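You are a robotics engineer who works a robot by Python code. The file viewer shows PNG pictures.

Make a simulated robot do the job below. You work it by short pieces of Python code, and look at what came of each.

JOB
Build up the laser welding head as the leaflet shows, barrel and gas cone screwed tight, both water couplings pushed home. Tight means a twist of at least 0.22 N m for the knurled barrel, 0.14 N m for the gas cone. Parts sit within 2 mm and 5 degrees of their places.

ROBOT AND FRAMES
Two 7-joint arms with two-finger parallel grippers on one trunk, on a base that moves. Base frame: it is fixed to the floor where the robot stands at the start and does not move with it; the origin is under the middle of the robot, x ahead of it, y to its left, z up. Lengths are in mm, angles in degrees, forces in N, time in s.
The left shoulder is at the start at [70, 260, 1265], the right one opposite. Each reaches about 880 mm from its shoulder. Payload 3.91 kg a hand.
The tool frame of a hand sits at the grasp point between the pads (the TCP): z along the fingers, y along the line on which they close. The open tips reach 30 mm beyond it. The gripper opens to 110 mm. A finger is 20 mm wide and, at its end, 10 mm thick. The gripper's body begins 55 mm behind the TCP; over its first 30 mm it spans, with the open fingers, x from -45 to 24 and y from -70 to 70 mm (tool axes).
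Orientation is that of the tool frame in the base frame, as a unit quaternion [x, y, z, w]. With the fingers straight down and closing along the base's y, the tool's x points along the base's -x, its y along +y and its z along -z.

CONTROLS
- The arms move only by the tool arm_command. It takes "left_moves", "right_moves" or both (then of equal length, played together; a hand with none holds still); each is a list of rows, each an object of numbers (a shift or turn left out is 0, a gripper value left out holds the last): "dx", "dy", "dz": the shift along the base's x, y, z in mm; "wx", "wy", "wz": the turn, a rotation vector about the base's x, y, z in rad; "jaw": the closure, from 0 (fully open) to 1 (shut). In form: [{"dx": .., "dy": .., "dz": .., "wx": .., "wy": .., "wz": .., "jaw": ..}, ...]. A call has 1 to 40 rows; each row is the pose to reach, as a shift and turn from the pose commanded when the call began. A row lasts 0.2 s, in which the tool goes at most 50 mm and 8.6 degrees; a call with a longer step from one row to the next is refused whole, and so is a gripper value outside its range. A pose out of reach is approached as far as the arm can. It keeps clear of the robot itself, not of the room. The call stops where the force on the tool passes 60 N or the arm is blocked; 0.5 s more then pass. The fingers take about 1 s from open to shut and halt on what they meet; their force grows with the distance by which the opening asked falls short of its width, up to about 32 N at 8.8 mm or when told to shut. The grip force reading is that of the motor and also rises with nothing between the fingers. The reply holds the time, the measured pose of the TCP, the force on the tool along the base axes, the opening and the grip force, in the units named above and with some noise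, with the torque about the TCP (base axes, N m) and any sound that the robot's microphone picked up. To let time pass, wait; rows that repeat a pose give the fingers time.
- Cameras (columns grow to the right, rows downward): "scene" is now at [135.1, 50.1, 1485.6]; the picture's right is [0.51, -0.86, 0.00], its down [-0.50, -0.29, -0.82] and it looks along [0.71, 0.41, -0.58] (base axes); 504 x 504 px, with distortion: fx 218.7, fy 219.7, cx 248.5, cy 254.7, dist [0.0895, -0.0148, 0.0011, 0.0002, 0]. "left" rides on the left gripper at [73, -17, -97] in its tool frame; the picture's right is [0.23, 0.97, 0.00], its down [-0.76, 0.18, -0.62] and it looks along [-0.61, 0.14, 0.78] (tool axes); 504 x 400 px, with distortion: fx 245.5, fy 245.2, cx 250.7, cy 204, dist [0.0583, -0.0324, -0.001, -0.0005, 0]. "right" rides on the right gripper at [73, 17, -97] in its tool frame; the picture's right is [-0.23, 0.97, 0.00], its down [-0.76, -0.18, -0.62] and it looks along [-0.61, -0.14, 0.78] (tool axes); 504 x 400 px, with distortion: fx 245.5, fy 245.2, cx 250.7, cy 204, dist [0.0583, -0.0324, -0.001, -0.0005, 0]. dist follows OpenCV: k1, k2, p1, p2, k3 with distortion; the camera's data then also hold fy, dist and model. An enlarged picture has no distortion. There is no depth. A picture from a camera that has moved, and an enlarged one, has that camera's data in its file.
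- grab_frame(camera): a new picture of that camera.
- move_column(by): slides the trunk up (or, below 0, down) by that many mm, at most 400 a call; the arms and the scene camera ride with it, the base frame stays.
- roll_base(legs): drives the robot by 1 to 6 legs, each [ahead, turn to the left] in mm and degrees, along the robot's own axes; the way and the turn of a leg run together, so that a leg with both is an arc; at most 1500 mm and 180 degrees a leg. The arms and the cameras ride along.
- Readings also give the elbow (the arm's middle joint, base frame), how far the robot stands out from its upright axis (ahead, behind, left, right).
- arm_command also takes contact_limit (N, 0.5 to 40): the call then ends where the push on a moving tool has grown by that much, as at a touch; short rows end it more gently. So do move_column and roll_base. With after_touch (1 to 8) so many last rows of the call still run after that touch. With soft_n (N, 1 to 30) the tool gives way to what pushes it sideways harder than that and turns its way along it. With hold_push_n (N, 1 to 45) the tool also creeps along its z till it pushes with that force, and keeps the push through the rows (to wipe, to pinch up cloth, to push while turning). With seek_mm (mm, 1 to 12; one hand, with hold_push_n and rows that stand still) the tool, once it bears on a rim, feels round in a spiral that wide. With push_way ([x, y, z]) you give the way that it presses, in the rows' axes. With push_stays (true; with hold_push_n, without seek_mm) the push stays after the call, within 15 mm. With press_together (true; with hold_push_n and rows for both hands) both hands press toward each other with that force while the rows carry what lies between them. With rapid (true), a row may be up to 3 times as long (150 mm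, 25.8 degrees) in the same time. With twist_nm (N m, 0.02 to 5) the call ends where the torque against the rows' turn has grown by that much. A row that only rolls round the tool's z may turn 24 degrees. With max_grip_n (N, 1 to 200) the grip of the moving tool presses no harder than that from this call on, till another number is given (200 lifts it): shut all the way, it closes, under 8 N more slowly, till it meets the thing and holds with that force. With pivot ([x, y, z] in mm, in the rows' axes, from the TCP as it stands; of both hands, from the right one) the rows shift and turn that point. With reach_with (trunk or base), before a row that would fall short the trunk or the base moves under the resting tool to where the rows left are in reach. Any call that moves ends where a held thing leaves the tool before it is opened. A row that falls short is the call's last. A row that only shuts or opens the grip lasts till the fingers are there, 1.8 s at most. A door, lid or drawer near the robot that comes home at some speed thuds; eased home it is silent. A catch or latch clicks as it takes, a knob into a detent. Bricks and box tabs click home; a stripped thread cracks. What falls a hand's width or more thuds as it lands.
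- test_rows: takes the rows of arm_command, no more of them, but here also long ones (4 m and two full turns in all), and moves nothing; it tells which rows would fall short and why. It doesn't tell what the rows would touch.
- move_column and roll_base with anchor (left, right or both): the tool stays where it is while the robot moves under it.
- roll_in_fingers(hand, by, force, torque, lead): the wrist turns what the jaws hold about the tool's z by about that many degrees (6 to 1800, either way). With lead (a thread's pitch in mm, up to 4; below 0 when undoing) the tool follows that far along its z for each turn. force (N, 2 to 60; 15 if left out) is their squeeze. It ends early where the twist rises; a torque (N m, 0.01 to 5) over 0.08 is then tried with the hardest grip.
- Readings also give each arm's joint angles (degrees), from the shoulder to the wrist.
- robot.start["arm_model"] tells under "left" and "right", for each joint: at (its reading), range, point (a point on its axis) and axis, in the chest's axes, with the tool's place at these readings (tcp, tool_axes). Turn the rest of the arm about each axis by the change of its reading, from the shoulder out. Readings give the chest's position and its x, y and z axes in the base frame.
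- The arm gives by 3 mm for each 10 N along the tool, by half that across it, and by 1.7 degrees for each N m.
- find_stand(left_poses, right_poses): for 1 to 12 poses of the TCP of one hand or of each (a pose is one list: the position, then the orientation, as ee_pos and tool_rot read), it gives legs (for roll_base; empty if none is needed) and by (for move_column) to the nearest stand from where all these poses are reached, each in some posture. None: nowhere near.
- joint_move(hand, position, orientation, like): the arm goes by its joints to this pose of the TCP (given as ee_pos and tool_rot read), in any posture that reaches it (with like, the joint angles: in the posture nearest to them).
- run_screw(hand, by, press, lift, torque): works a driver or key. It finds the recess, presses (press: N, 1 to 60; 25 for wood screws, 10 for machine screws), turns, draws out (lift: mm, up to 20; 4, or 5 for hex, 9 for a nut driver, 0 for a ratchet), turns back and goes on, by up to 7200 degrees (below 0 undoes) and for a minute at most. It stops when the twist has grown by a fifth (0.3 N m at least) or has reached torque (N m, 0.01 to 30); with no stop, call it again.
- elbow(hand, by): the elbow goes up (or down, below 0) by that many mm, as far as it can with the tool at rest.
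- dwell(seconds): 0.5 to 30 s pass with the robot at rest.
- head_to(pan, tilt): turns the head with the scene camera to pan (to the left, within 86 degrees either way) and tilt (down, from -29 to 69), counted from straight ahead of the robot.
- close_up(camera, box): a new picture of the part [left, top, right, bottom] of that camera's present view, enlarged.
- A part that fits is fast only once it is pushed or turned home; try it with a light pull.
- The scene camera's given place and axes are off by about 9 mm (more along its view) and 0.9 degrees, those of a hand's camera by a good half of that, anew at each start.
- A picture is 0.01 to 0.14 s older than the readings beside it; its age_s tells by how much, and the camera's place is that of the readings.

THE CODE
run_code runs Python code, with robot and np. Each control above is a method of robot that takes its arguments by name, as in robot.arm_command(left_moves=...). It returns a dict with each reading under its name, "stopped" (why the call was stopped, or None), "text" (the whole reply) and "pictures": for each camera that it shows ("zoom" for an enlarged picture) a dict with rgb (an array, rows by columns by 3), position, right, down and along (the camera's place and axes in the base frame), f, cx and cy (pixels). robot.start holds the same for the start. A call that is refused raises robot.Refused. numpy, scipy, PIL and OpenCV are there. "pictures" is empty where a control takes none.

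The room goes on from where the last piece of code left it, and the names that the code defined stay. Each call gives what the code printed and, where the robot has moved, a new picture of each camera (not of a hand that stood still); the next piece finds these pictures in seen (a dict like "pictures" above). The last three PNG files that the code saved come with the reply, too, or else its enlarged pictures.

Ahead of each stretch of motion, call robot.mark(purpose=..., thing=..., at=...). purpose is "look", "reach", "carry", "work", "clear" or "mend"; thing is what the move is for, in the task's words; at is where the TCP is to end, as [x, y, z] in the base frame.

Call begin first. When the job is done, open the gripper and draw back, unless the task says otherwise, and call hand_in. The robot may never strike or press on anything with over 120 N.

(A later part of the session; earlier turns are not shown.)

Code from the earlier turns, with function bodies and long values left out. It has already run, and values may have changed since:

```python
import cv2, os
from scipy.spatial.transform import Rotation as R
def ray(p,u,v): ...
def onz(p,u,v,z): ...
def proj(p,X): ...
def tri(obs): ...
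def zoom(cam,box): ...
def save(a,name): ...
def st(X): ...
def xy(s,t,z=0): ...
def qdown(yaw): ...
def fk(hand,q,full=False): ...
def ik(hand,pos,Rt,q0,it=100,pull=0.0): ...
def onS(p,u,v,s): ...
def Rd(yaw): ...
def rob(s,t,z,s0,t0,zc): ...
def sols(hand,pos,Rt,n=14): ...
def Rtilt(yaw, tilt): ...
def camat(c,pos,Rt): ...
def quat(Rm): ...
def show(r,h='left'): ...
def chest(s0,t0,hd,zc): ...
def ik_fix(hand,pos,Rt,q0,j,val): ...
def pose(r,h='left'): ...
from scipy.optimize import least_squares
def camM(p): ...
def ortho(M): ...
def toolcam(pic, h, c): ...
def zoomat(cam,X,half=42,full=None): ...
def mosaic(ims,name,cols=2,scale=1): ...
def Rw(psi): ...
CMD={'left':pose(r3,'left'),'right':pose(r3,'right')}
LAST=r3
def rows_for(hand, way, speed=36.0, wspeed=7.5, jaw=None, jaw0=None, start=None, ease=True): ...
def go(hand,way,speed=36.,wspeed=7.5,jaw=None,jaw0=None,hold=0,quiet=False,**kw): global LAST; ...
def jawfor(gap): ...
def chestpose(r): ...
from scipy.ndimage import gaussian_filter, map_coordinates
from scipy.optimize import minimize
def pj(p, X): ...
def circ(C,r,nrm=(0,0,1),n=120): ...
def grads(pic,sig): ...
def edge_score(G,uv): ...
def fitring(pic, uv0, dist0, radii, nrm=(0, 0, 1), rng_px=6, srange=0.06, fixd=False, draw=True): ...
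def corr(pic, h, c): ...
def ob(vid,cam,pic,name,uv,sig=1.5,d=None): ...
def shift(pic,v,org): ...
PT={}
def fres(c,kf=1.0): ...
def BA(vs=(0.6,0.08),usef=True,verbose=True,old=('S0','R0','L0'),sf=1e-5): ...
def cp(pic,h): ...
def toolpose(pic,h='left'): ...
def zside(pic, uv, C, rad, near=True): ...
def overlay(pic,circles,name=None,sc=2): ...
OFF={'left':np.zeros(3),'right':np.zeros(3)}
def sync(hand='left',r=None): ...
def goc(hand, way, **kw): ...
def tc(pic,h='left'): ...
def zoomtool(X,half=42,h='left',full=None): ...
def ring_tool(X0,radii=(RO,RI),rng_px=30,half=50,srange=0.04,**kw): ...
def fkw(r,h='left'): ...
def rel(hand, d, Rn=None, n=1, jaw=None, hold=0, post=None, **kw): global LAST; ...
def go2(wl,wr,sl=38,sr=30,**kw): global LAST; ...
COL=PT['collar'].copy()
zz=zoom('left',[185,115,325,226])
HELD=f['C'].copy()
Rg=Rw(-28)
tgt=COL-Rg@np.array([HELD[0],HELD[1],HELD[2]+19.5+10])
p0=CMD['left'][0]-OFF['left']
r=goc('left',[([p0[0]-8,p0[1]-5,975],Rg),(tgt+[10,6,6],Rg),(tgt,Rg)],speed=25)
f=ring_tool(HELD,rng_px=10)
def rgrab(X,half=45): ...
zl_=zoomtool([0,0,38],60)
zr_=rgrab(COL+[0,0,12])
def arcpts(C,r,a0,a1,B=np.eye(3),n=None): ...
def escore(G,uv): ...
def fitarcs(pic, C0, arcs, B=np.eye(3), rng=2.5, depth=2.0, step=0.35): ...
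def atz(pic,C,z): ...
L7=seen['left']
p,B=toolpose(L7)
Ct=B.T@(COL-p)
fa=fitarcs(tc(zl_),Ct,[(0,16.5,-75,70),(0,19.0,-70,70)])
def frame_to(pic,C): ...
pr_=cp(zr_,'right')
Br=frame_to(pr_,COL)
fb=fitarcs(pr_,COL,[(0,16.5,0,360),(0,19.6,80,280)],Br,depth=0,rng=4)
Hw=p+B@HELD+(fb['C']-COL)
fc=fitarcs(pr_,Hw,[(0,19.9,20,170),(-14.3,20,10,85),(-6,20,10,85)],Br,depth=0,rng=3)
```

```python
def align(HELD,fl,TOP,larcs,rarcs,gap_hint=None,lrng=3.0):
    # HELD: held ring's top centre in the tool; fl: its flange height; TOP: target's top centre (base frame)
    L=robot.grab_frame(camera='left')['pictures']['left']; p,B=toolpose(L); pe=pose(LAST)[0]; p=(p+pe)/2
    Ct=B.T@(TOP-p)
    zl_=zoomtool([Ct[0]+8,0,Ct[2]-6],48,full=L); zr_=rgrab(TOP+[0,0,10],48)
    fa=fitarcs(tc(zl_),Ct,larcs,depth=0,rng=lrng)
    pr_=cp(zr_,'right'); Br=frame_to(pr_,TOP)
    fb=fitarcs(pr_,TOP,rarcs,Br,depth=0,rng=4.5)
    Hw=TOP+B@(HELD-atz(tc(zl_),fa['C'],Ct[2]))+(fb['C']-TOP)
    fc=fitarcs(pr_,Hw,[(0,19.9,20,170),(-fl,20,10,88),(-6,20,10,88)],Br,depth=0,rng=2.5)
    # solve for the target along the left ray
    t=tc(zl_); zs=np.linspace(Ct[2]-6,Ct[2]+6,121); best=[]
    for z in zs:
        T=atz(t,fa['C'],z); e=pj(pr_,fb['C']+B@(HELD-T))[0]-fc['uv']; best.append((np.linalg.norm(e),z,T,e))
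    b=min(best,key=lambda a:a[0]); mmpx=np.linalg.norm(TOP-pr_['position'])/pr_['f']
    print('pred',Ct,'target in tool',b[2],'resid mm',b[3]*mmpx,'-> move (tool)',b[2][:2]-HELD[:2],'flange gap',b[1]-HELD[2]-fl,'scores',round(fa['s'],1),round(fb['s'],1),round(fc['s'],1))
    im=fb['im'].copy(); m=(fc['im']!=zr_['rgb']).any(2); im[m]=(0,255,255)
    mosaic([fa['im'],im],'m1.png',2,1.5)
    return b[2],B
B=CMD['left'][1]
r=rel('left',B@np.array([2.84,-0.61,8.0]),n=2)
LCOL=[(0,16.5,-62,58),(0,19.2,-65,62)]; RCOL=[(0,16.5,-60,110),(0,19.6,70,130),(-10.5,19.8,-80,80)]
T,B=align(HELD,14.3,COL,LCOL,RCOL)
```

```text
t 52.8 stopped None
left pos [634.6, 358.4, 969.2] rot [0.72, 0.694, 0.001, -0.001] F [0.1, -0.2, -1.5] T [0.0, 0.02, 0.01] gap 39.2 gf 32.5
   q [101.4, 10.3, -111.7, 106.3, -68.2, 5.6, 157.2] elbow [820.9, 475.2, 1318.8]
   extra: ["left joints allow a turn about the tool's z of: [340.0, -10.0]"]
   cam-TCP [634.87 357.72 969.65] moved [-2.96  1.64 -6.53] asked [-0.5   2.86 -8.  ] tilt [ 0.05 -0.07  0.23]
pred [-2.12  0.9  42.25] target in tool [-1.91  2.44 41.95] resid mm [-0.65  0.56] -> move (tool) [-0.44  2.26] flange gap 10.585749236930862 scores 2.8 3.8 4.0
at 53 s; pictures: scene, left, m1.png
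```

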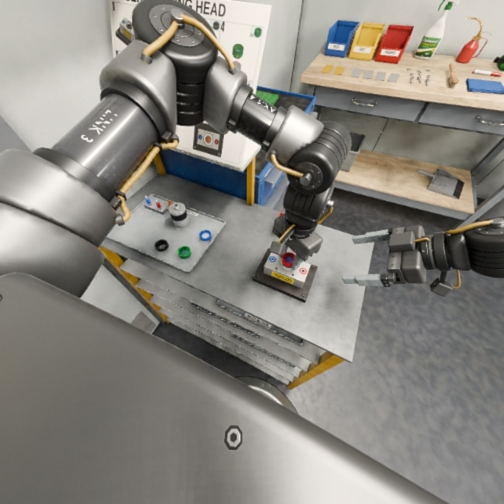

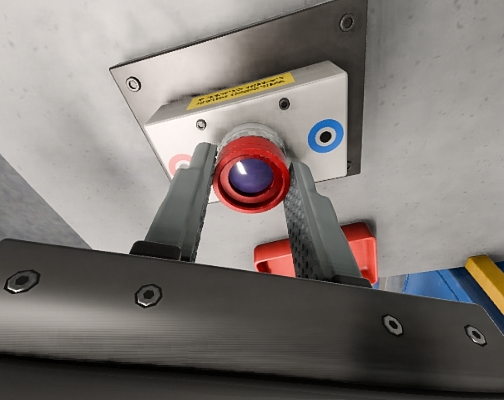

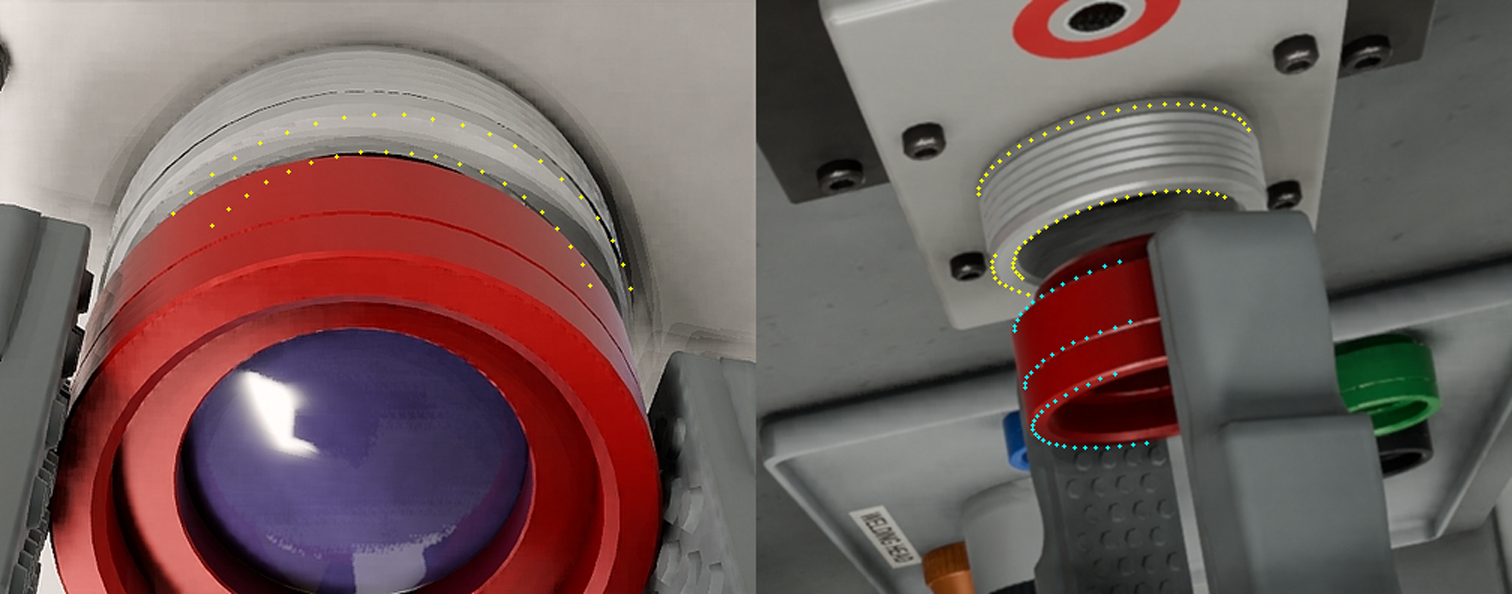

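```python
PD=PT['pblue']-PT['pred']; PD[2]=0; PH=np.linalg.norm(PD)/2; PD/=2*PH; print(PH,np.degrees(np.arctan2(PD[1],PD[0])))
def port_edges(pic,C,col,rad,Bn,w=1.6):
    # sub-pixel points on a coloured ring's edge; only where colour meets the light body
    I=gaussian_filter(pic['rgb'].astype(float),(0.7,0.7,0)); ch=(I[...,2]-I[...,0]) if col=='b' else (I[...,0]-(I[...,1]+I[...,2])/2); lum=I.mean(2)
    out=[]; ds=np.linspace(-w,w,41)
    for a in np.radians(np.arange(0,360,4)):
        dv=Bn@np.array([np.cos(a),np.sin(a),0]); uv=pj(pic,C+np.outer(abs(rad)+ds*np.sign(rad),dv))
        if uv.min()<2 or uv[:,0].max()>501 or uv[:,1].max()>pic['rgb'].shape[0]-3: continue
        c=map_coordinates(ch,uv.T[::-1],order=1); l=map_coordinates(lum,uv.T[::-1],order=1)
        hi,lo=c[:4].mean(),c[-4:].mean()
        if hi-lo<18 or lo>25 or l[-4:].mean()<l[:4].mean()+4: continue
        k=np.argmax(c<(hi+lo)/2)
        if k==0: continue
        fr=(c[k-1]-(hi+lo)/2)/(c[k-1]-c[k]); out.append(uv[k-1]+fr*(uv[k]-uv[k-1]))
    return np.array(out).reshape(-1,2)
PR=[11.0]
def bodyfit(freeR=False,hand='left',L=None,zs=None,draw=True):
    L=L or robot.grab_frame(camera=hand)['pictures'][hand]; p,B=toolpose(L,hand)
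    M0=B.T@((PT['pblue']+PT['pred'])/2-p); Bn=B.T
    zs=zs or [zoomtool(M0+s*PH*(Bn@PD),42,hand,full=L) for s in (1,-1)]; ts=[tc(z,hand) for z in zs]
    x=np.r_[M0,0,PR[0]]
    def cen(x,s): return x[:3]+s*PH*(Bn@R.from_euler('z',x[3],degrees=True).apply(PD))
    for w in (4.0,2.0,1.2):
        E=[port_edges(t,cen(x,s),c,x[4],Bn,w) for t,s,c in zip(ts,(1,-1),'br')]
        D=[np.array([ray(t,*uv)[1] for uv in e]).reshape(-1,3) for t,e in zip(ts,E)]
        def res(x):
            e=[]
            for t,s,d in zip(ts,(1,-1),D):
                C=cen(x,s); n=Bn[:,2]; X=t['position']+d*(((C-t['position'])@n)/(d@n))[:,None]; e+=list((np.linalg.norm(X-C,axis=1)-x[4])/0.05)
            return np.r_[e,x[3]/0.3,(x[4]-PR[0])/(0.5 if freeR else 0.01)]
        s_=least_squares(res,x,loss='soft_l1'); x=s_.x
    ims=[]
    for z,e in zip(zs,E):
        im=z['rgb'].copy()
        for u,v in e: cv2.circle(im,(int(round(u)),int(round(v))),1,(0,160,0),-1)
        ims.append(im)
    print('ports mid in tool',x[:3],'pred',M0,'yaw',round(x[3],2),'R',round(x[4],2),'pts',[len(e) for e in E],'rms mm',round(float(np.sqrt(np.mean(s_.fun**2)))*0.05,3))
    return dict(M=x[:3],up=Bn[:,2],B=B,ims=ims,x=x,zs=zs,L=L,blue=cen(x,1),red=cen(x,-1))
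bf=bodyfit(True); PR[0]=bf['x'][4]
Tc=bf['M']+bf['up']*10.5; print('collar top in tool',Tc,'move',Tc[:2]-HELD[:2])
t=tc(zl_:=zoomtool([6,0,36],48))
mosaic(bf['ims']+[overlay(t,[(Tc,16.5),(Tc,20),(bf['M'],20)],sc=1)],'m1.png',3)
```

```text
45.126056637490855 24.757261735323496
ports mid in tool [-2.27  1.05 53.09] pred [-1.62  1.04 52.99] yaw 0.09 R 10.48 pts [90, 38] rms mm 0.016
collar top in tool [-2.26  1.06 42.59] move [-0.8   0.88]
at 53 s; pictures: m1.png
```

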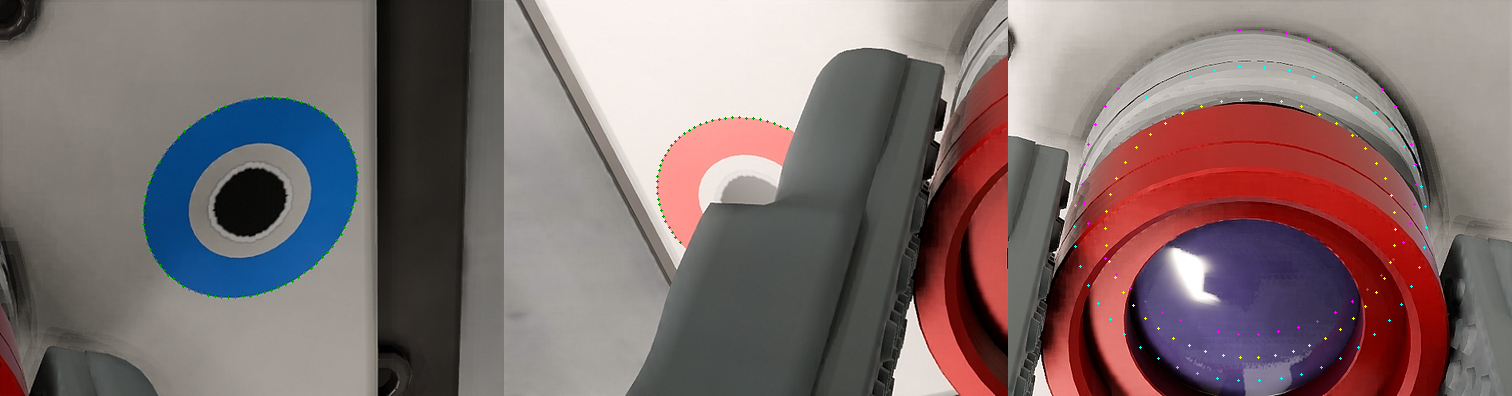

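```python
PH=45.05; PR[0]=10.47
B=CMD['left'][1]
r=rel('left',B@np.array([-0.7,0.85,4.5]),n=2)
bf=bodyfit(); Tc=bf['M']+bf['up']*10.5; print('collar top in tool',Tc,'move',Tc[:2]-HELD[:2],'flange gap',Tc[2]-HELD[2]-14.3)
zr_=rgrab(COL+[0,0,8],42); save(cv2.resize(zr_['rgb'],None,fx=2,fy=2,interpolation=cv2.INTER_CUBIC),'m1.png')
```

```text
t 53.7 stopped None
left pos [636.5, 357.4, 963.3] rot [0.72, 0.694, 0.001, -0.001] F [-0.5, -0.2, -1.1] T [0.03, -0.02, -0.01] gap 39.2 gf 32.1
   q [101.0, 10.0, -112.9, 105.6, -67.0, 5.1, 156.7] elbow [818.5, 472.6, 1320.5]
   extra: ["left joints allow a turn about the tool's z of: [340.0, -10.0]"]
   cam-TCP [636.47 356.93 962.83] moved [ 1.6  -0.79 -6.82] asked [ 0.82 -0.73 -4.5 ] tilt [0.29 0.02 0.27]
ports mid in tool [-1.07  0.23 47.99] pred [-1.06 -0.5  46.17] yaw 0.16 R 10.46 pts [90, 42] rms mm 0.015
collar top in tool [-1.02  0.23 37.49] move [0.44 0.05] flange gap 6.129962872845322
at 54 s; pictures: scene, left, m1.png
```

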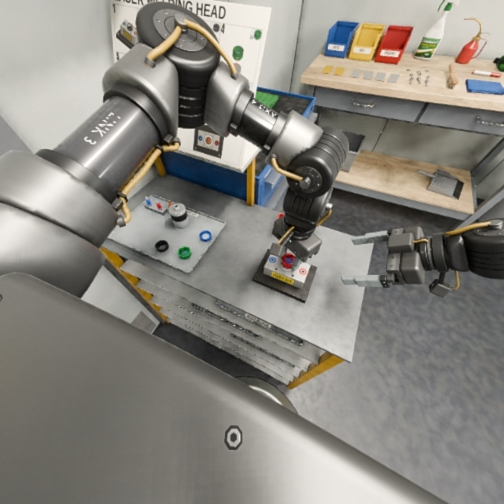

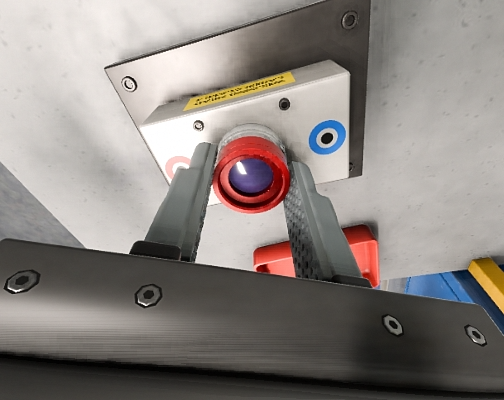

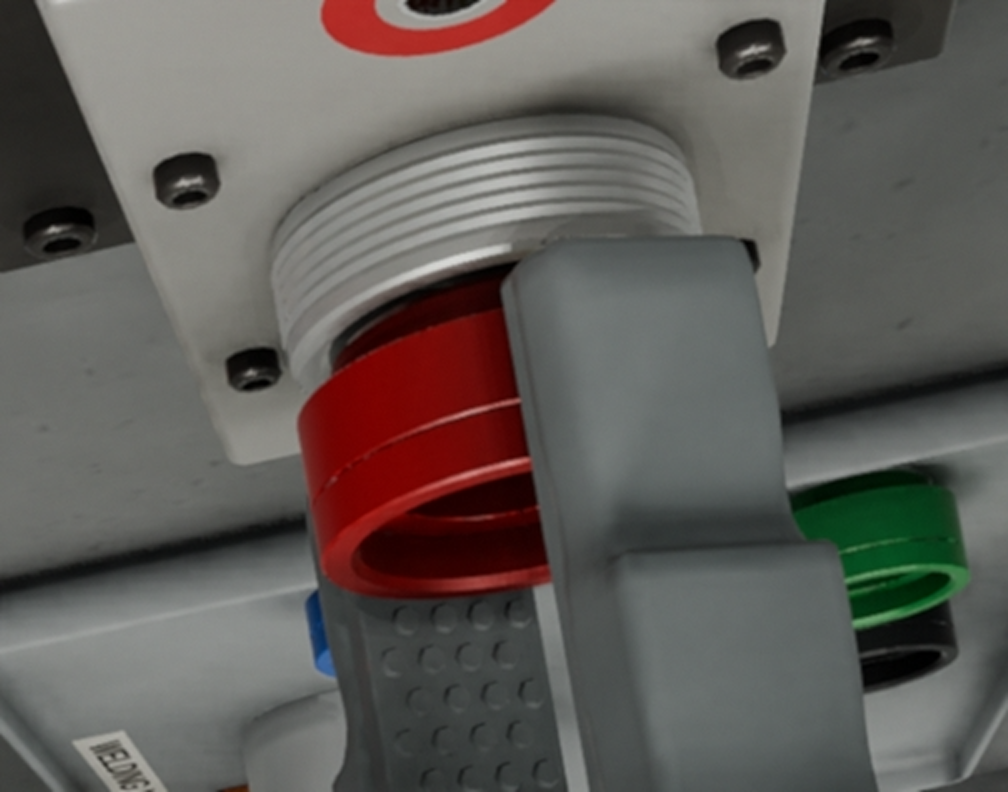

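```python
r=rel('left',B@np.array([0.3,0.05,8.0]),n=5,contact_limit=4)
bf=bodyfit(); f=ring_tool(HELD,rng_px=10); Tc=bf['M']+bf['up']*10.5; print('ring',f['C'],'collar top in tool',Tc,'off',Tc[:2]-f['C'][:2],'flange gap',Tc[2]-f['C'][2]-14.3)
zr_=rgrab(COL+[0,0,8],42); save(cv2.resize(zr_['rgb'],None,fx=2,fy=2,interpolation=cv2.INTER_CUBIC),'m1.png')
```

```text
t 55.0 stopped stopped in row 4 (left hand): the force on the tool changed by as much as was asked; the commanded pose now lies on the row's line, as far along as the tool got
left pos [636.0, 357.2, 959.9] rot [0.72, 0.694, 0.001, -0.001] F [-0.6, 0.3, 0.7] T [0.04, -0.02, -0.04] gap 39.1 gf 32.0
   q [100.5, 10.0, -113.0, 105.6, -67.0, 4.7, 156.7] elbow [816.8, 473.4, 1317.9]
   extra: ["left joints allow a turn about the tool's z of: [340.0, -20.0]", "stopped in row 4 (left hand): the force on the tool changed by as much as was asked; the commanded pose now lies on the row's line, as far along as the tool got"]
   cam-TCP [637.23 357.22 959.88] moved [ 0.76  0.28 -2.94] asked [ 0.06  0.3  -8.  ] tilt [0.   0.02 0.04]
ports mid in tool [-1.9   0.16 44.31] pred [-1.27 -1.26 43.22] yaw 0.15 R 10.46 pts [90, 42] rms mm 0.018
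ring [-1.33  0.16 16.94] collar top in tool [-1.87  0.15 33.81] off [-0.54 -0.01] flange gap 2.576489716499477
at 55 s; pictures: scene, left, m1.png
```

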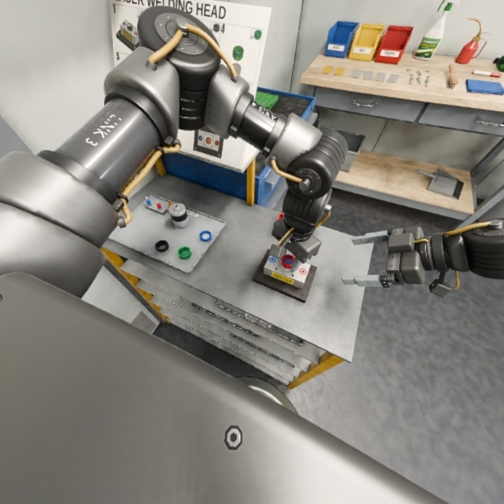

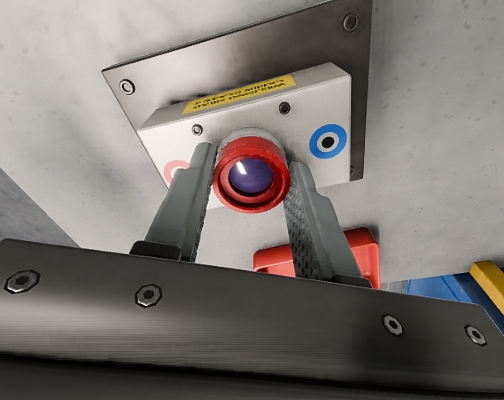

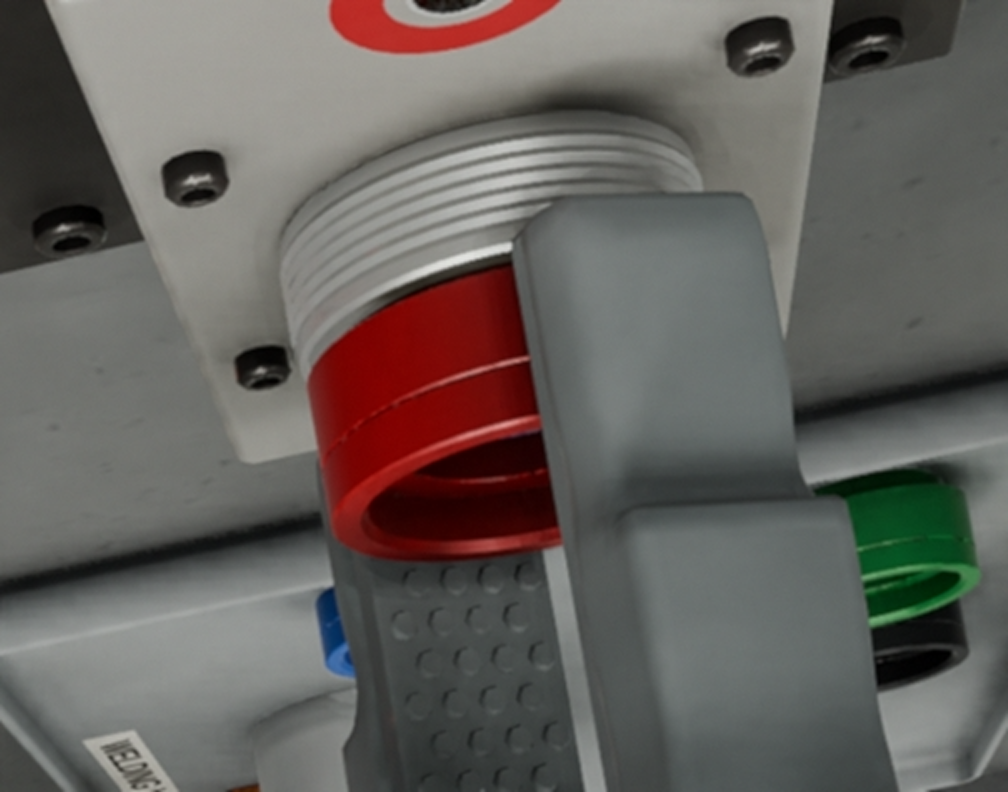

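```python
robot.mark(purpose='clear',thing='red lens ring',at=[636,357,959])
r=rel('left',[0,0,-1.0],post=[jawfor(58)])
bf=bodyfit(); f=ring_tool(HELD,rng_px=16); d=bf['B']@(f['C']-bf['M']); print('ring top from ports mid (base axes)',d)
zr_=rgrab(COL+[0,0,8],42); mosaic([zr_,f['im']],'m1.png',2,1.5)
```

```text
t 56.2 stopped None
left pos [637.1, 358.1, 958.3] rot [0.72, 0.694, 0.001, -0.001] F [-1.2, -0.6, -0.4] T [0.0, 0.06, -0.02] gap 58.1 gf 0.1
   q [100.4, 10.1, -113.1, 105.6, -66.9, 4.5, 156.6] elbow [819.7, 474.4, 1313.6]
   extra: ["left joints allow a turn about the tool's z of: [340.0, -20.0]"]
   cam-TCP [636.53 357.72 959.08] moved [-0.7   0.51 -0.81] asked [ 0.  0. -1.] tilt [ 0.02 -0.03 -0.02]
ports mid in tool [-2.29 -0.25 42.88] pred [-1.76 -0.58 42.42] yaw 0.1 R 10.47 pts [90, 7] rms mm 0.024
ring top from ports mid (base axes) [-0.01  0.49 25.85]
at 56 s; pictures: scene, left, m1.png
```

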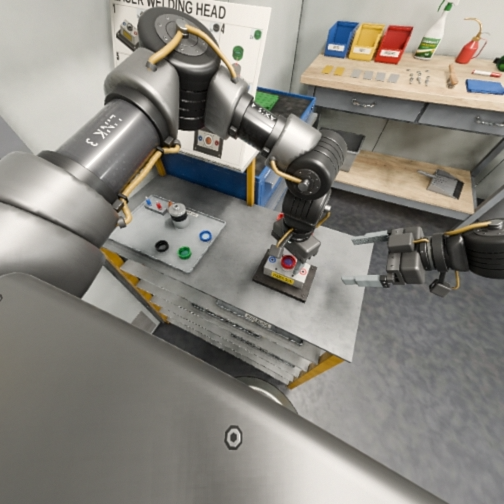

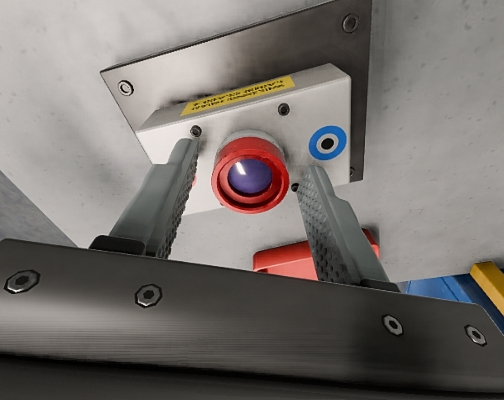

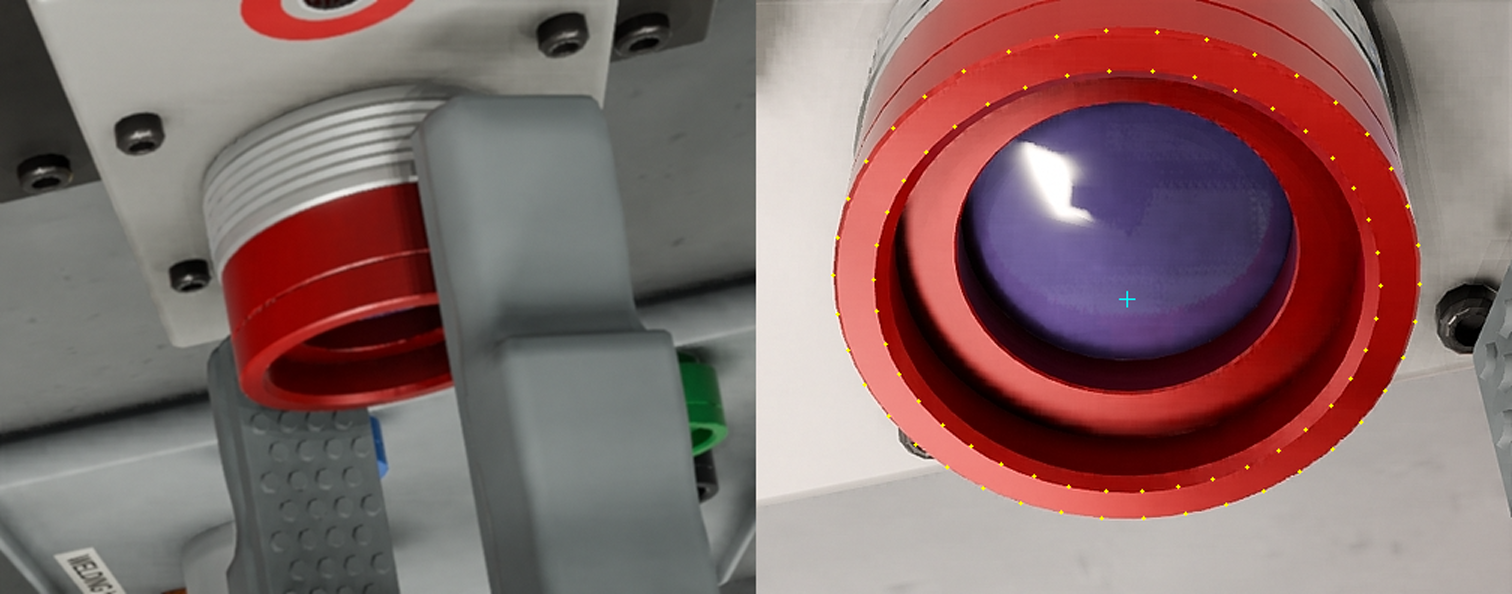

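```python
OFFS=[]
def fetch(name,thing,lift,zt=9.0,psi=-28):
    p0=CMD['left'][0]-OFF['left']; X=PT[name]; tgt=np.array([X[0],X[1],X[2]+30-zt])
    u=(X-p0); u[2]=0; u/=np.linalg.norm(u)
    robot.mark(purpose='reach',thing=thing,at=[float(v) for v in tgt])
    r=goc('left',[(p0+[0,0,lift*0.7],Rw(psi)),(p0+u*25+[0,0,lift+5],Rw(psi)),(tgt-u*25+[0,0,65],Rw(psi)),(tgt+[0,0,35],Rw(psi)),(tgt,Rw(psi))],speed=36)
    p,B=toolpose(r['pictures']['left']); X0=B.T@(X-p)
    f=ring_tool(X0); print('pred',X0,'ring in tool',f['C'],f['s']); save(f['im'],'m1.png'); return f
f=fetch('black','black spacer ring',36)
```

```text
t 59.9 stopped None
left pos [956.1, 588.2, 899.4] rot [0.721, 0.693, -0.001, 0.002] F [0.1, -0.4, -0.3] T [-0.02, -0.01, 0.0] gap 58.1 gf 0.0
   q [102.3, 68.0, -126.6, 113.0, -64.8, -5.4, 104.3] elbow [1005.7, 793.4, 1272.1]
   extra: ["left joints allow a turn about the tool's z of: [270.0, -70.0]"]
   err [-0.15  0.08 -1.43] [-0.24 -0.08  0.03] elbow st [1248.3   287.51 1272.1 ]
   cam-TCP [956.92 588.89 900.06] miss [ 0.13  0.25 -0.95] tilt [-0.18 -0.13  0.04]
Traceback (most recent call last):
  File "code50", line 10, in <module>
    f=fetch('black','black spacer ring',36)
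  File "code50", line 8, in fetch
    p,B=toolpose(r['pictures']['left']); X0=B.T@(X-p)
                 ~~~~~~~~~~~~~^^^^^^^^
KeyError: 'left'
at 60 s; pictures: scene, left
```

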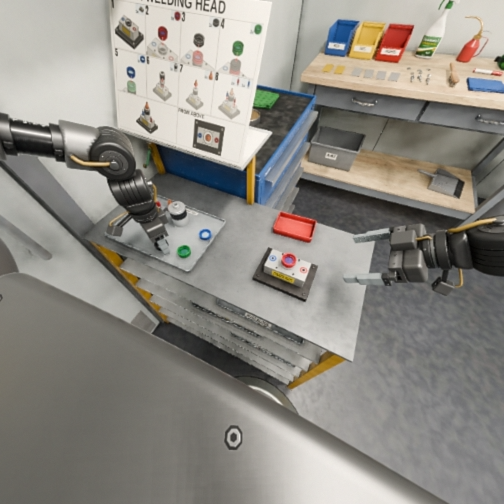

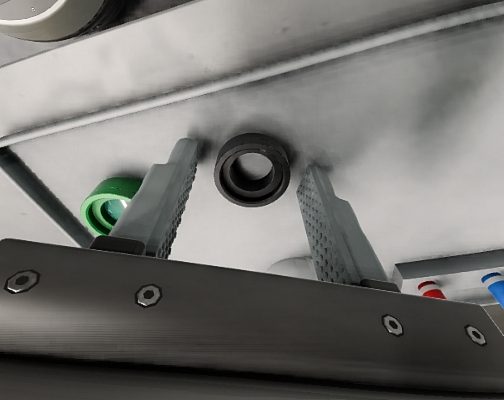

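```python
def gl(): return robot.grab_frame(camera='left')['pictures']['left']
def fetch(name,thing,lift,zt=9.0,psi=-28):
    p0=CMD['left'][0]-OFF['left']; X=PT[name]; tgt=np.array([X[0],X[1],X[2]+30-zt])
    u=(X-p0); u[2]=0; u/=np.linalg.norm(u)
    robot.mark(purpose='reach',thing=thing,at=[float(v) for v in tgt])
    r=goc('left',[(p0+[0,0,lift*0.7],Rw(psi)),(p0+u*25+[0,0,lift+5],Rw(psi)),(tgt-u*25+[0,0,65],Rw(psi)),(tgt+[0,0,35],Rw(psi)),(tgt,Rw(psi))],speed=36)
    return meas(name)
def meas(name):
    p,B=toolpose(gl()); X0=B.T@(PT[name]-p)
    f=ring_tool(X0,half=56); t=tc(f['pic']); C=f['C']
    print('pred',X0,'ring in tool',C,f['s'])
    z2=zoomtool(C+[20,0,8],42); t=tc(z2); G=grads(z2,1.0)
    dz=np.arange(3,22,0.1); sc=np.array([escore(G,pj(t,arcpts(C+[0,0,d],20,-50,40))).mean() for d in dz])
    pk=[i for i in range(1,len(dz)-1) if sc[i]>sc[i-1] and sc[i]>=sc[i+1]]; pk=sorted(pk,key=lambda i:-sc[i])[:3]
    print('edges below the top at',[(round(dz[i],1),round(sc[i],1)) for i in pk])
    mosaic([f['im'],z2],'m1.png'); return f
f=meas('black')
```

```text
pred [-0.2  -0.17 20.05] ring in tool [-0.42  0.47 21.42] 10.76264453960535
edges below the top at [(np.float64(4.6), np.float64(4.7)), (np.float64(11.4), np.float64(4.5)), (np.float64(5.2), np.float64(4.3))]
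at 60 s; pictures: m1.png
```

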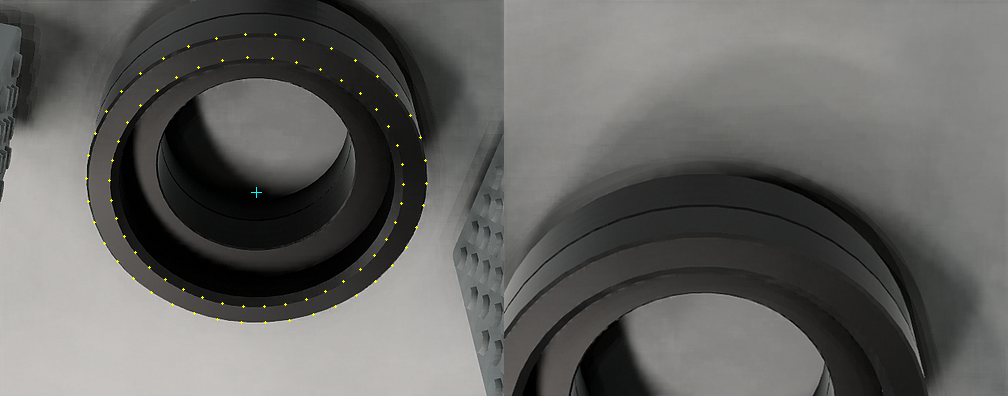

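```python
def grip(f,fl,margin=0.6):
    C=f['C']; B=CMD['left'][1]
    r=rel('left',B@np.array([C[0],C[1],C[2]+fl-30-margin]),post=[1.0])
    f=ring_tool([0,0,30+margin-fl],rng_px=24,half=56); print('held',f['C'],f['s']); return f
f=grip(f,11.8); H0=f['C'].copy()
TOP=COL.copy(); TOP[2]=916.7+26
robot.mark(purpose='carry',thing='black spacer ring',at=[float(TOP[0]),float(TOP[1]),float(TOP[2]+31)])
r=rel('left',[0,0,30],n=3)
f=ring_tool(H0,rng_px=10,half=56); print('held',f['C'],f['s']); HELD=f['C'].copy(); save(f['im'],'m1.png')
```

```text
t 61.1 stopped None
left pos [955.4, 587.4, 896.7] rot [0.721, 0.693, -0.001, 0.002] F [-0.1, 0.2, 1.0] T [-0.05, 0.01, 0.0] gap 38.7 gf 31.8
   q [101.7, 67.7, -126.6, 112.6, -64.3, -5.6, 104.2] elbow [1001.9, 795.4, 1266.3]
   extra: ["left joints allow a turn about the tool's z of: [270.0, -70.0]"]
   cam-TCP [956.19 587.62 897.17] moved [-0.73 -1.27 -2.89] asked [ 0.45 -0.44 -2.62] tilt [-0.2  -0.01 -0.07]
held [ 1.03  0.13 18.15] 9.575557490033258
t 62.1 stopped None
left pos [956.3, 588.0, 927.5] rot [0.721, 0.693, -0.001, 0.002] F [0.7, -1.0, 0.1] T [0.03, 0.03, 0.01] gap 38.7 gf 32.2
   q [105.7, 69.0, -124.7, 114.6, -69.2, -3.2, 105.4] elbow [1001.3, 801.7, 1277.4]
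   extra: ["left joints allow a turn about the tool's z of: [280.0, -60.0]"]
   cam-TCP [956.9  586.79 926.34] moved [ 0.71 -0.82 29.17] asked [ 0.  0. 30.] tilt [-0.18 -0.04  0.06]
held [ 1.02  0.14 18.17] 9.587868242426726
at 62 s; pictures: scene, left, m1.png
```

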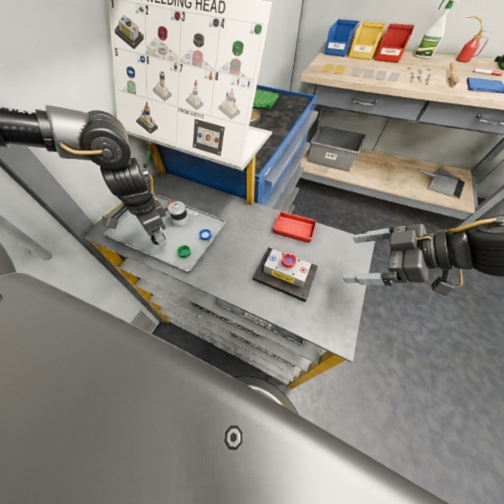

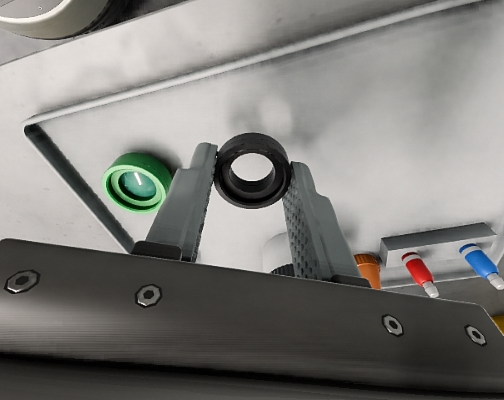

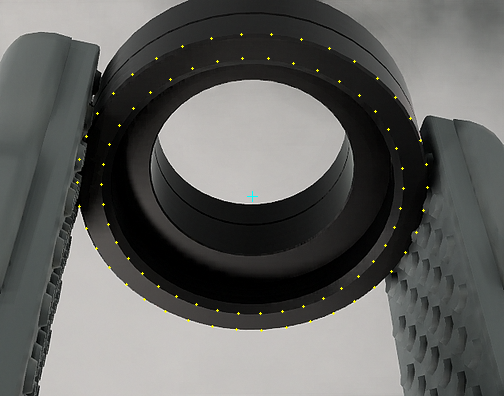

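```python
def check(Hs,fl,ring=True):
    # Hs: height of the stack's top over the ports' plane
    global HELD
    bf=bodyfit()
    if ring:
        f=ring_tool(HELD,rng_px=8,half=56,srange=0.02); print('held',f['C'],round(f['s'],1))
    Tc=bf['M']+bf['up']*Hs; d=Tc-HELD
    print('move (tool)',d[:2],'flange gap',round(d[2]-fl,2))
    zr_=rgrab(np.array([COL[0],COL[1],916.7+Hs+4]),42); mosaic([zr_,bf['ims'][1]],'m1.png',2,1.5)
    return d[:2],d[2]-fl
def carry(Hs,fl,clear=7.5,psi=-28,speed=32):
    Rg=Rw(psi); top=np.array([COL[0],COL[1],916.7+Hs]); tgt=top-Rg@np.array([HELD[0],HELD[1],HELD[2]+fl+5+clear])
    OFF['left']=np.array([-0.3,-0.3,0.])
    p0=CMD['left'][0]-OFF['left']; u=tgt-p0; u[2]=0; L=np.linalg.norm(u); u/=L
    a=p0+u*35; a[2]=p0[2]+25; b=tgt-u*85; b[2]=tgt[2]+8; c=tgt-u*12+[0,0,7]
    return goc('left',[(a,Rg),(b,Rg),(c,Rg),(tgt,Rg)],speed=speed)
r=carry(26,11.9)
d,gap=check(26,11.9)
```

```text
t 65.5 stopped None
left pos [637.6, 353.3, 983.9] rot [0.721, 0.693, -0.001, 0.002] F [0.2, -0.4, 0.1] T [0.03, -0.05, 0.0] gap 38.7 gf 32.2
   q [102.1, 11.2, -108.4, 106.3, -71.3, 6.9, 156.3] elbow [823.8, 479.6, 1320.1]
   extra: ["left joints allow a turn about the tool's z of: [340.0, -10.0]"]
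   err [ 2.47 -1.33 -1.37] [-0.24 -0.08  0.03] elbow st [ 949.74   81.54 1320.1 ]
   cam-TCP [639.68 355.5  985.23] miss [ 4.26  0.57 -0.04] tilt [-0.16 -0.1  -0.03]
ports mid in tool [ 1.63 -1.57 68.25] pred [ 0.65 -3.91 68.56] yaw 0.1 R 10.47 pts [90, 60] rms mm 0.017
held [ 1.03  0.13 18.15] 9.8
move (tool) [ 0.55 -1.66] flange gap 12.18
at 65 s; pictures: scene, left, m1.png
```

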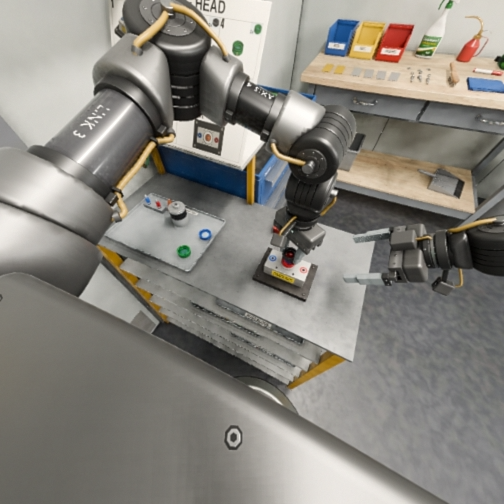

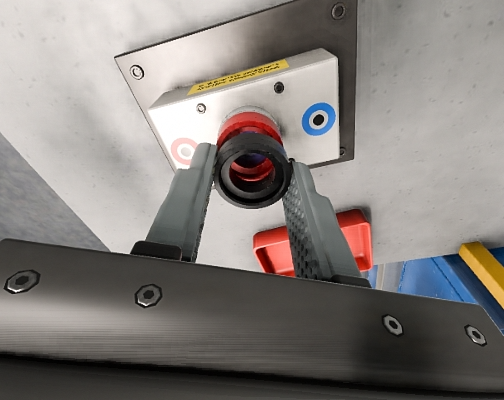

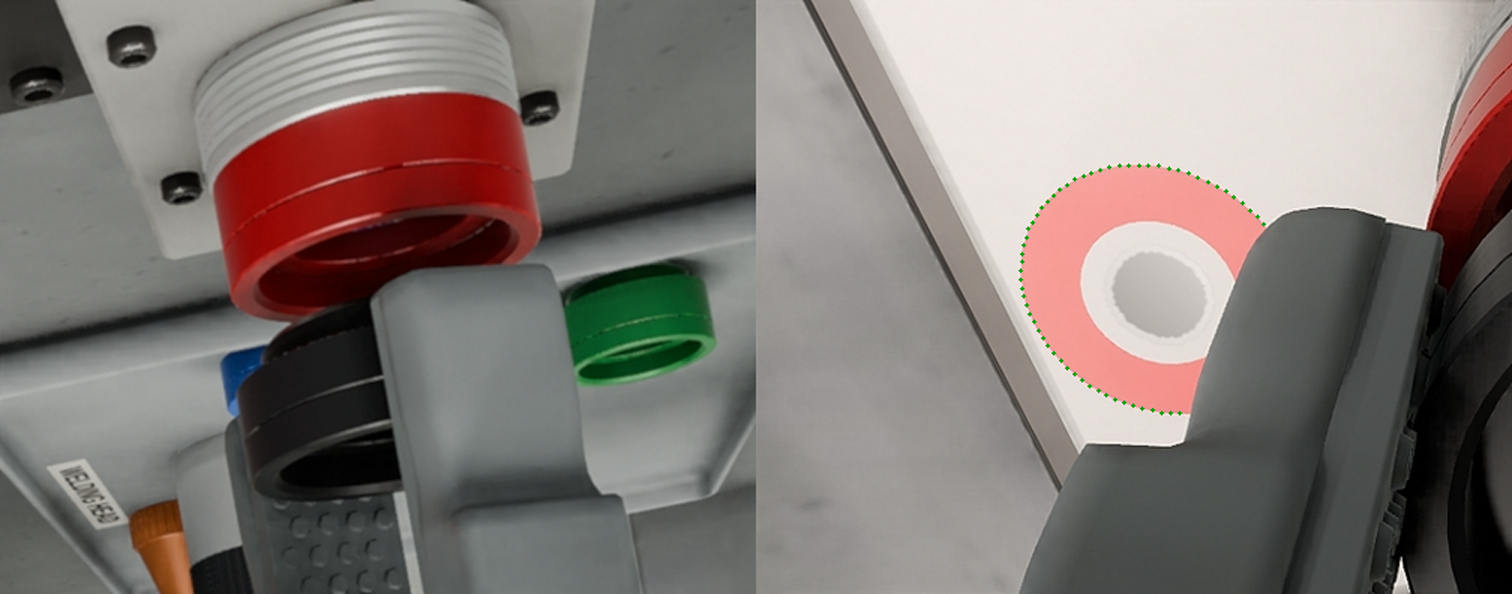

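```python
B=CMD['left'][1]; BIAS=np.array([0.4,0.0])
r=rel('left',B@np.r_[d+BIAS,gap-6.7],n=2)
d,gap=check(26,11.9,False)
if np.linalg.norm(d+BIAS)<1.0:
    r=rel('left',B@np.r_[(d+BIAS),gap+1.0],n=4,contact_limit=5)
    d,gap=check(26,11.9)
```

```text
t 66.1 stopped None
left pos [634.3, 355.6, 978.6] rot [0.721, 0.693, -0.001, 0.002] F [0.3, 0.1, -0.7] T [0.03, 0.03, -0.01] gap 38.7 gf 32.1
   q [101.5, 10.8, -108.5, 106.5, -71.2, 6.1, 157.0] elbow [822.0, 479.2, 1316.6]
   extra: ["left joints allow a turn about the tool's z of: [340.0, -10.0]"]
   cam-TCP [633.26 356.06 978.9 ] moved [-6.42  0.55 -6.33] asked [-1.62  1.01 -5.48] tilt [-0.14 -0.06  0.09]
ports mid in tool [ 0.03  2.36 62.9 ] pred [ 0.32  2.58 62.24] yaw 0.21 R 10.46 pts [90, 40] rms mm 0.016
move (tool) [-1.06  2.25] flange gap 6.83
at 66 s; pictures: scene, left, m1.png
```

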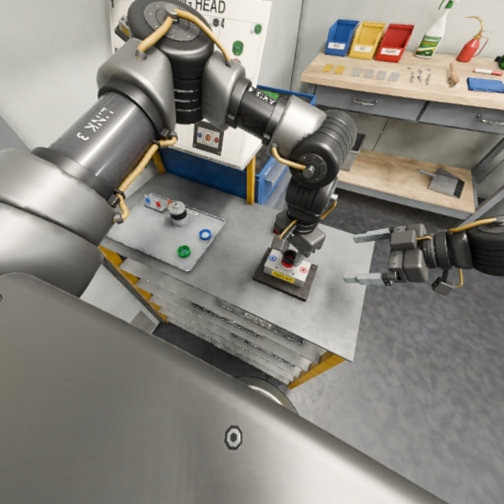

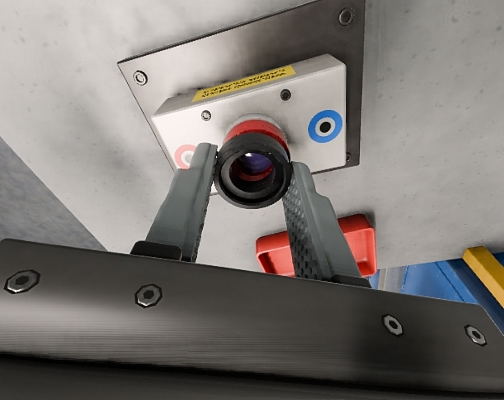

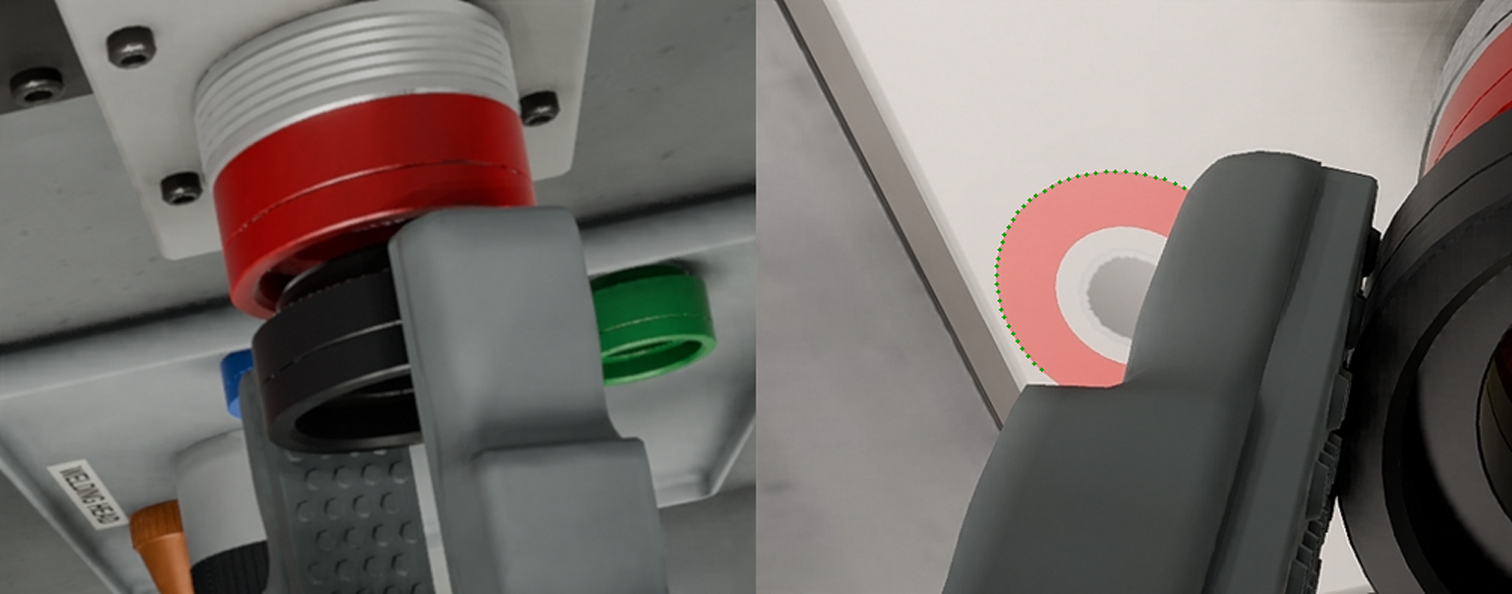

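```python
r=rel('left',B@np.r_[d+BIAS,gap-6.0],n=2)
d,gap=check(26,11.9,False)
if np.linalg.norm(d+BIAS)<1.0:
    r=rel('left',B@np.r_[(d+BIAS),gap+1.0],n=4,contact_limit=5)
    d,gap=check(26,11.9)
```

```text
t 67.0 stopped None
left pos [635.7, 356.5, 976.7] rot [0.721, 0.693, -0.001, 0.001] F [-0.6, 0.4, -0.3] T [-0.03, -0.01, 0.0] gap 38.7 gf 31.5
   q [101.4, 11.1, -108.6, 106.5, -71.2, 6.0, 156.6] elbow [822.2, 482.1, 1315.3]
   extra: ["left joints allow a turn about the tool's z of: [340.0, -10.0]"]
   cam-TCP [637.93 355.74 977.21] moved [ 4.67 -0.32 -1.69] asked [ 2.22 -0.75 -0.83] tilt [-0.15 -0.07  0.05]
ports mid in tool [-0.4   0.02 61.49] pred [ 0.45 -2.11 60.55] yaw 0.21 R 10.46 pts [90, 45] rms mm 0.083
move (tool) [-1.48 -0.08] flange gap 5.41
at 67 s; pictures: scene, m1.png
```

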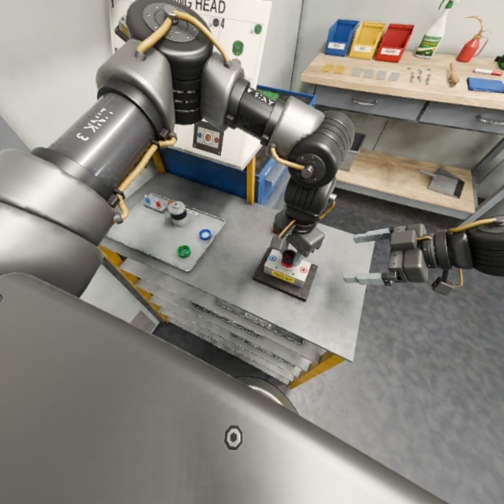

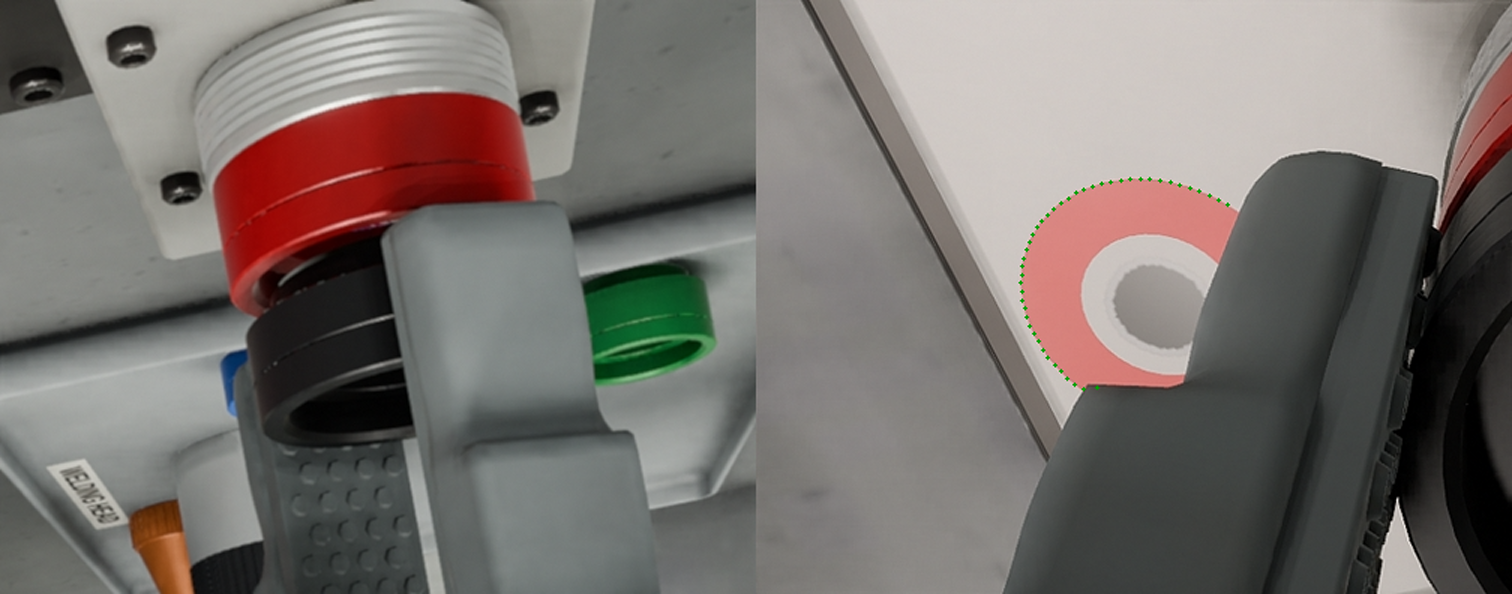

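```python
def seat(d,down,limit=5,step=2.0,**kw):
    global LAST
    p0,B=CMD['left']; lat=B@np.r_[d,0]; n=int(np.ceil(down/step))
    rows=[dict(dx=float(lat[0]),dy=float(lat[1]),dz=float(-down*k/n)) for k in range(0 if np.linalg.norm(d)>0.6 else 1,n+1)]
    r=robot.arm_command(left_moves=rows,contact_limit=limit,**kw); LAST=r
    CMD['left']=(p0+lat+[0,0,-down],B) if not r['stopped'] else (np.r_[(p0+lat)[:2],r['left_ee_pos'][2]],B)
    show(r); sync('left',r); return r
r=seat(np.array([-1.15,-0.1]),gap+0.6)
d,gap=check(26,11.9)
```

```text
t 68.3 stopped None
left pos [636.5, 356.5, 973.9] rot [0.721, 0.693, -0.001, 0.002] F [0.7, 0.4, -0.1] T [0.01, 0.02, 0.0] gap 38.7 gf 32.0
   q [101.0, 10.9, -108.8, 106.0, -71.0, 5.7, 156.3] elbow [825.8, 477.3, 1311.9]
   extra: ["left joints allow a turn about the tool's z of: [340.0, -10.0]"]
ports mid in tool [ 1.02  0.12 58.47] pred [-0.26 -1.34 58.46] yaw 0.1 R 10.46 pts [90, 45] rms mm 0.016
held [ 1.    0.14 18.17] 10.1
move (tool) [-0.07 -0.  ] flange gap 2.4
at 68 s; pictures: scene, left, m1.png
```

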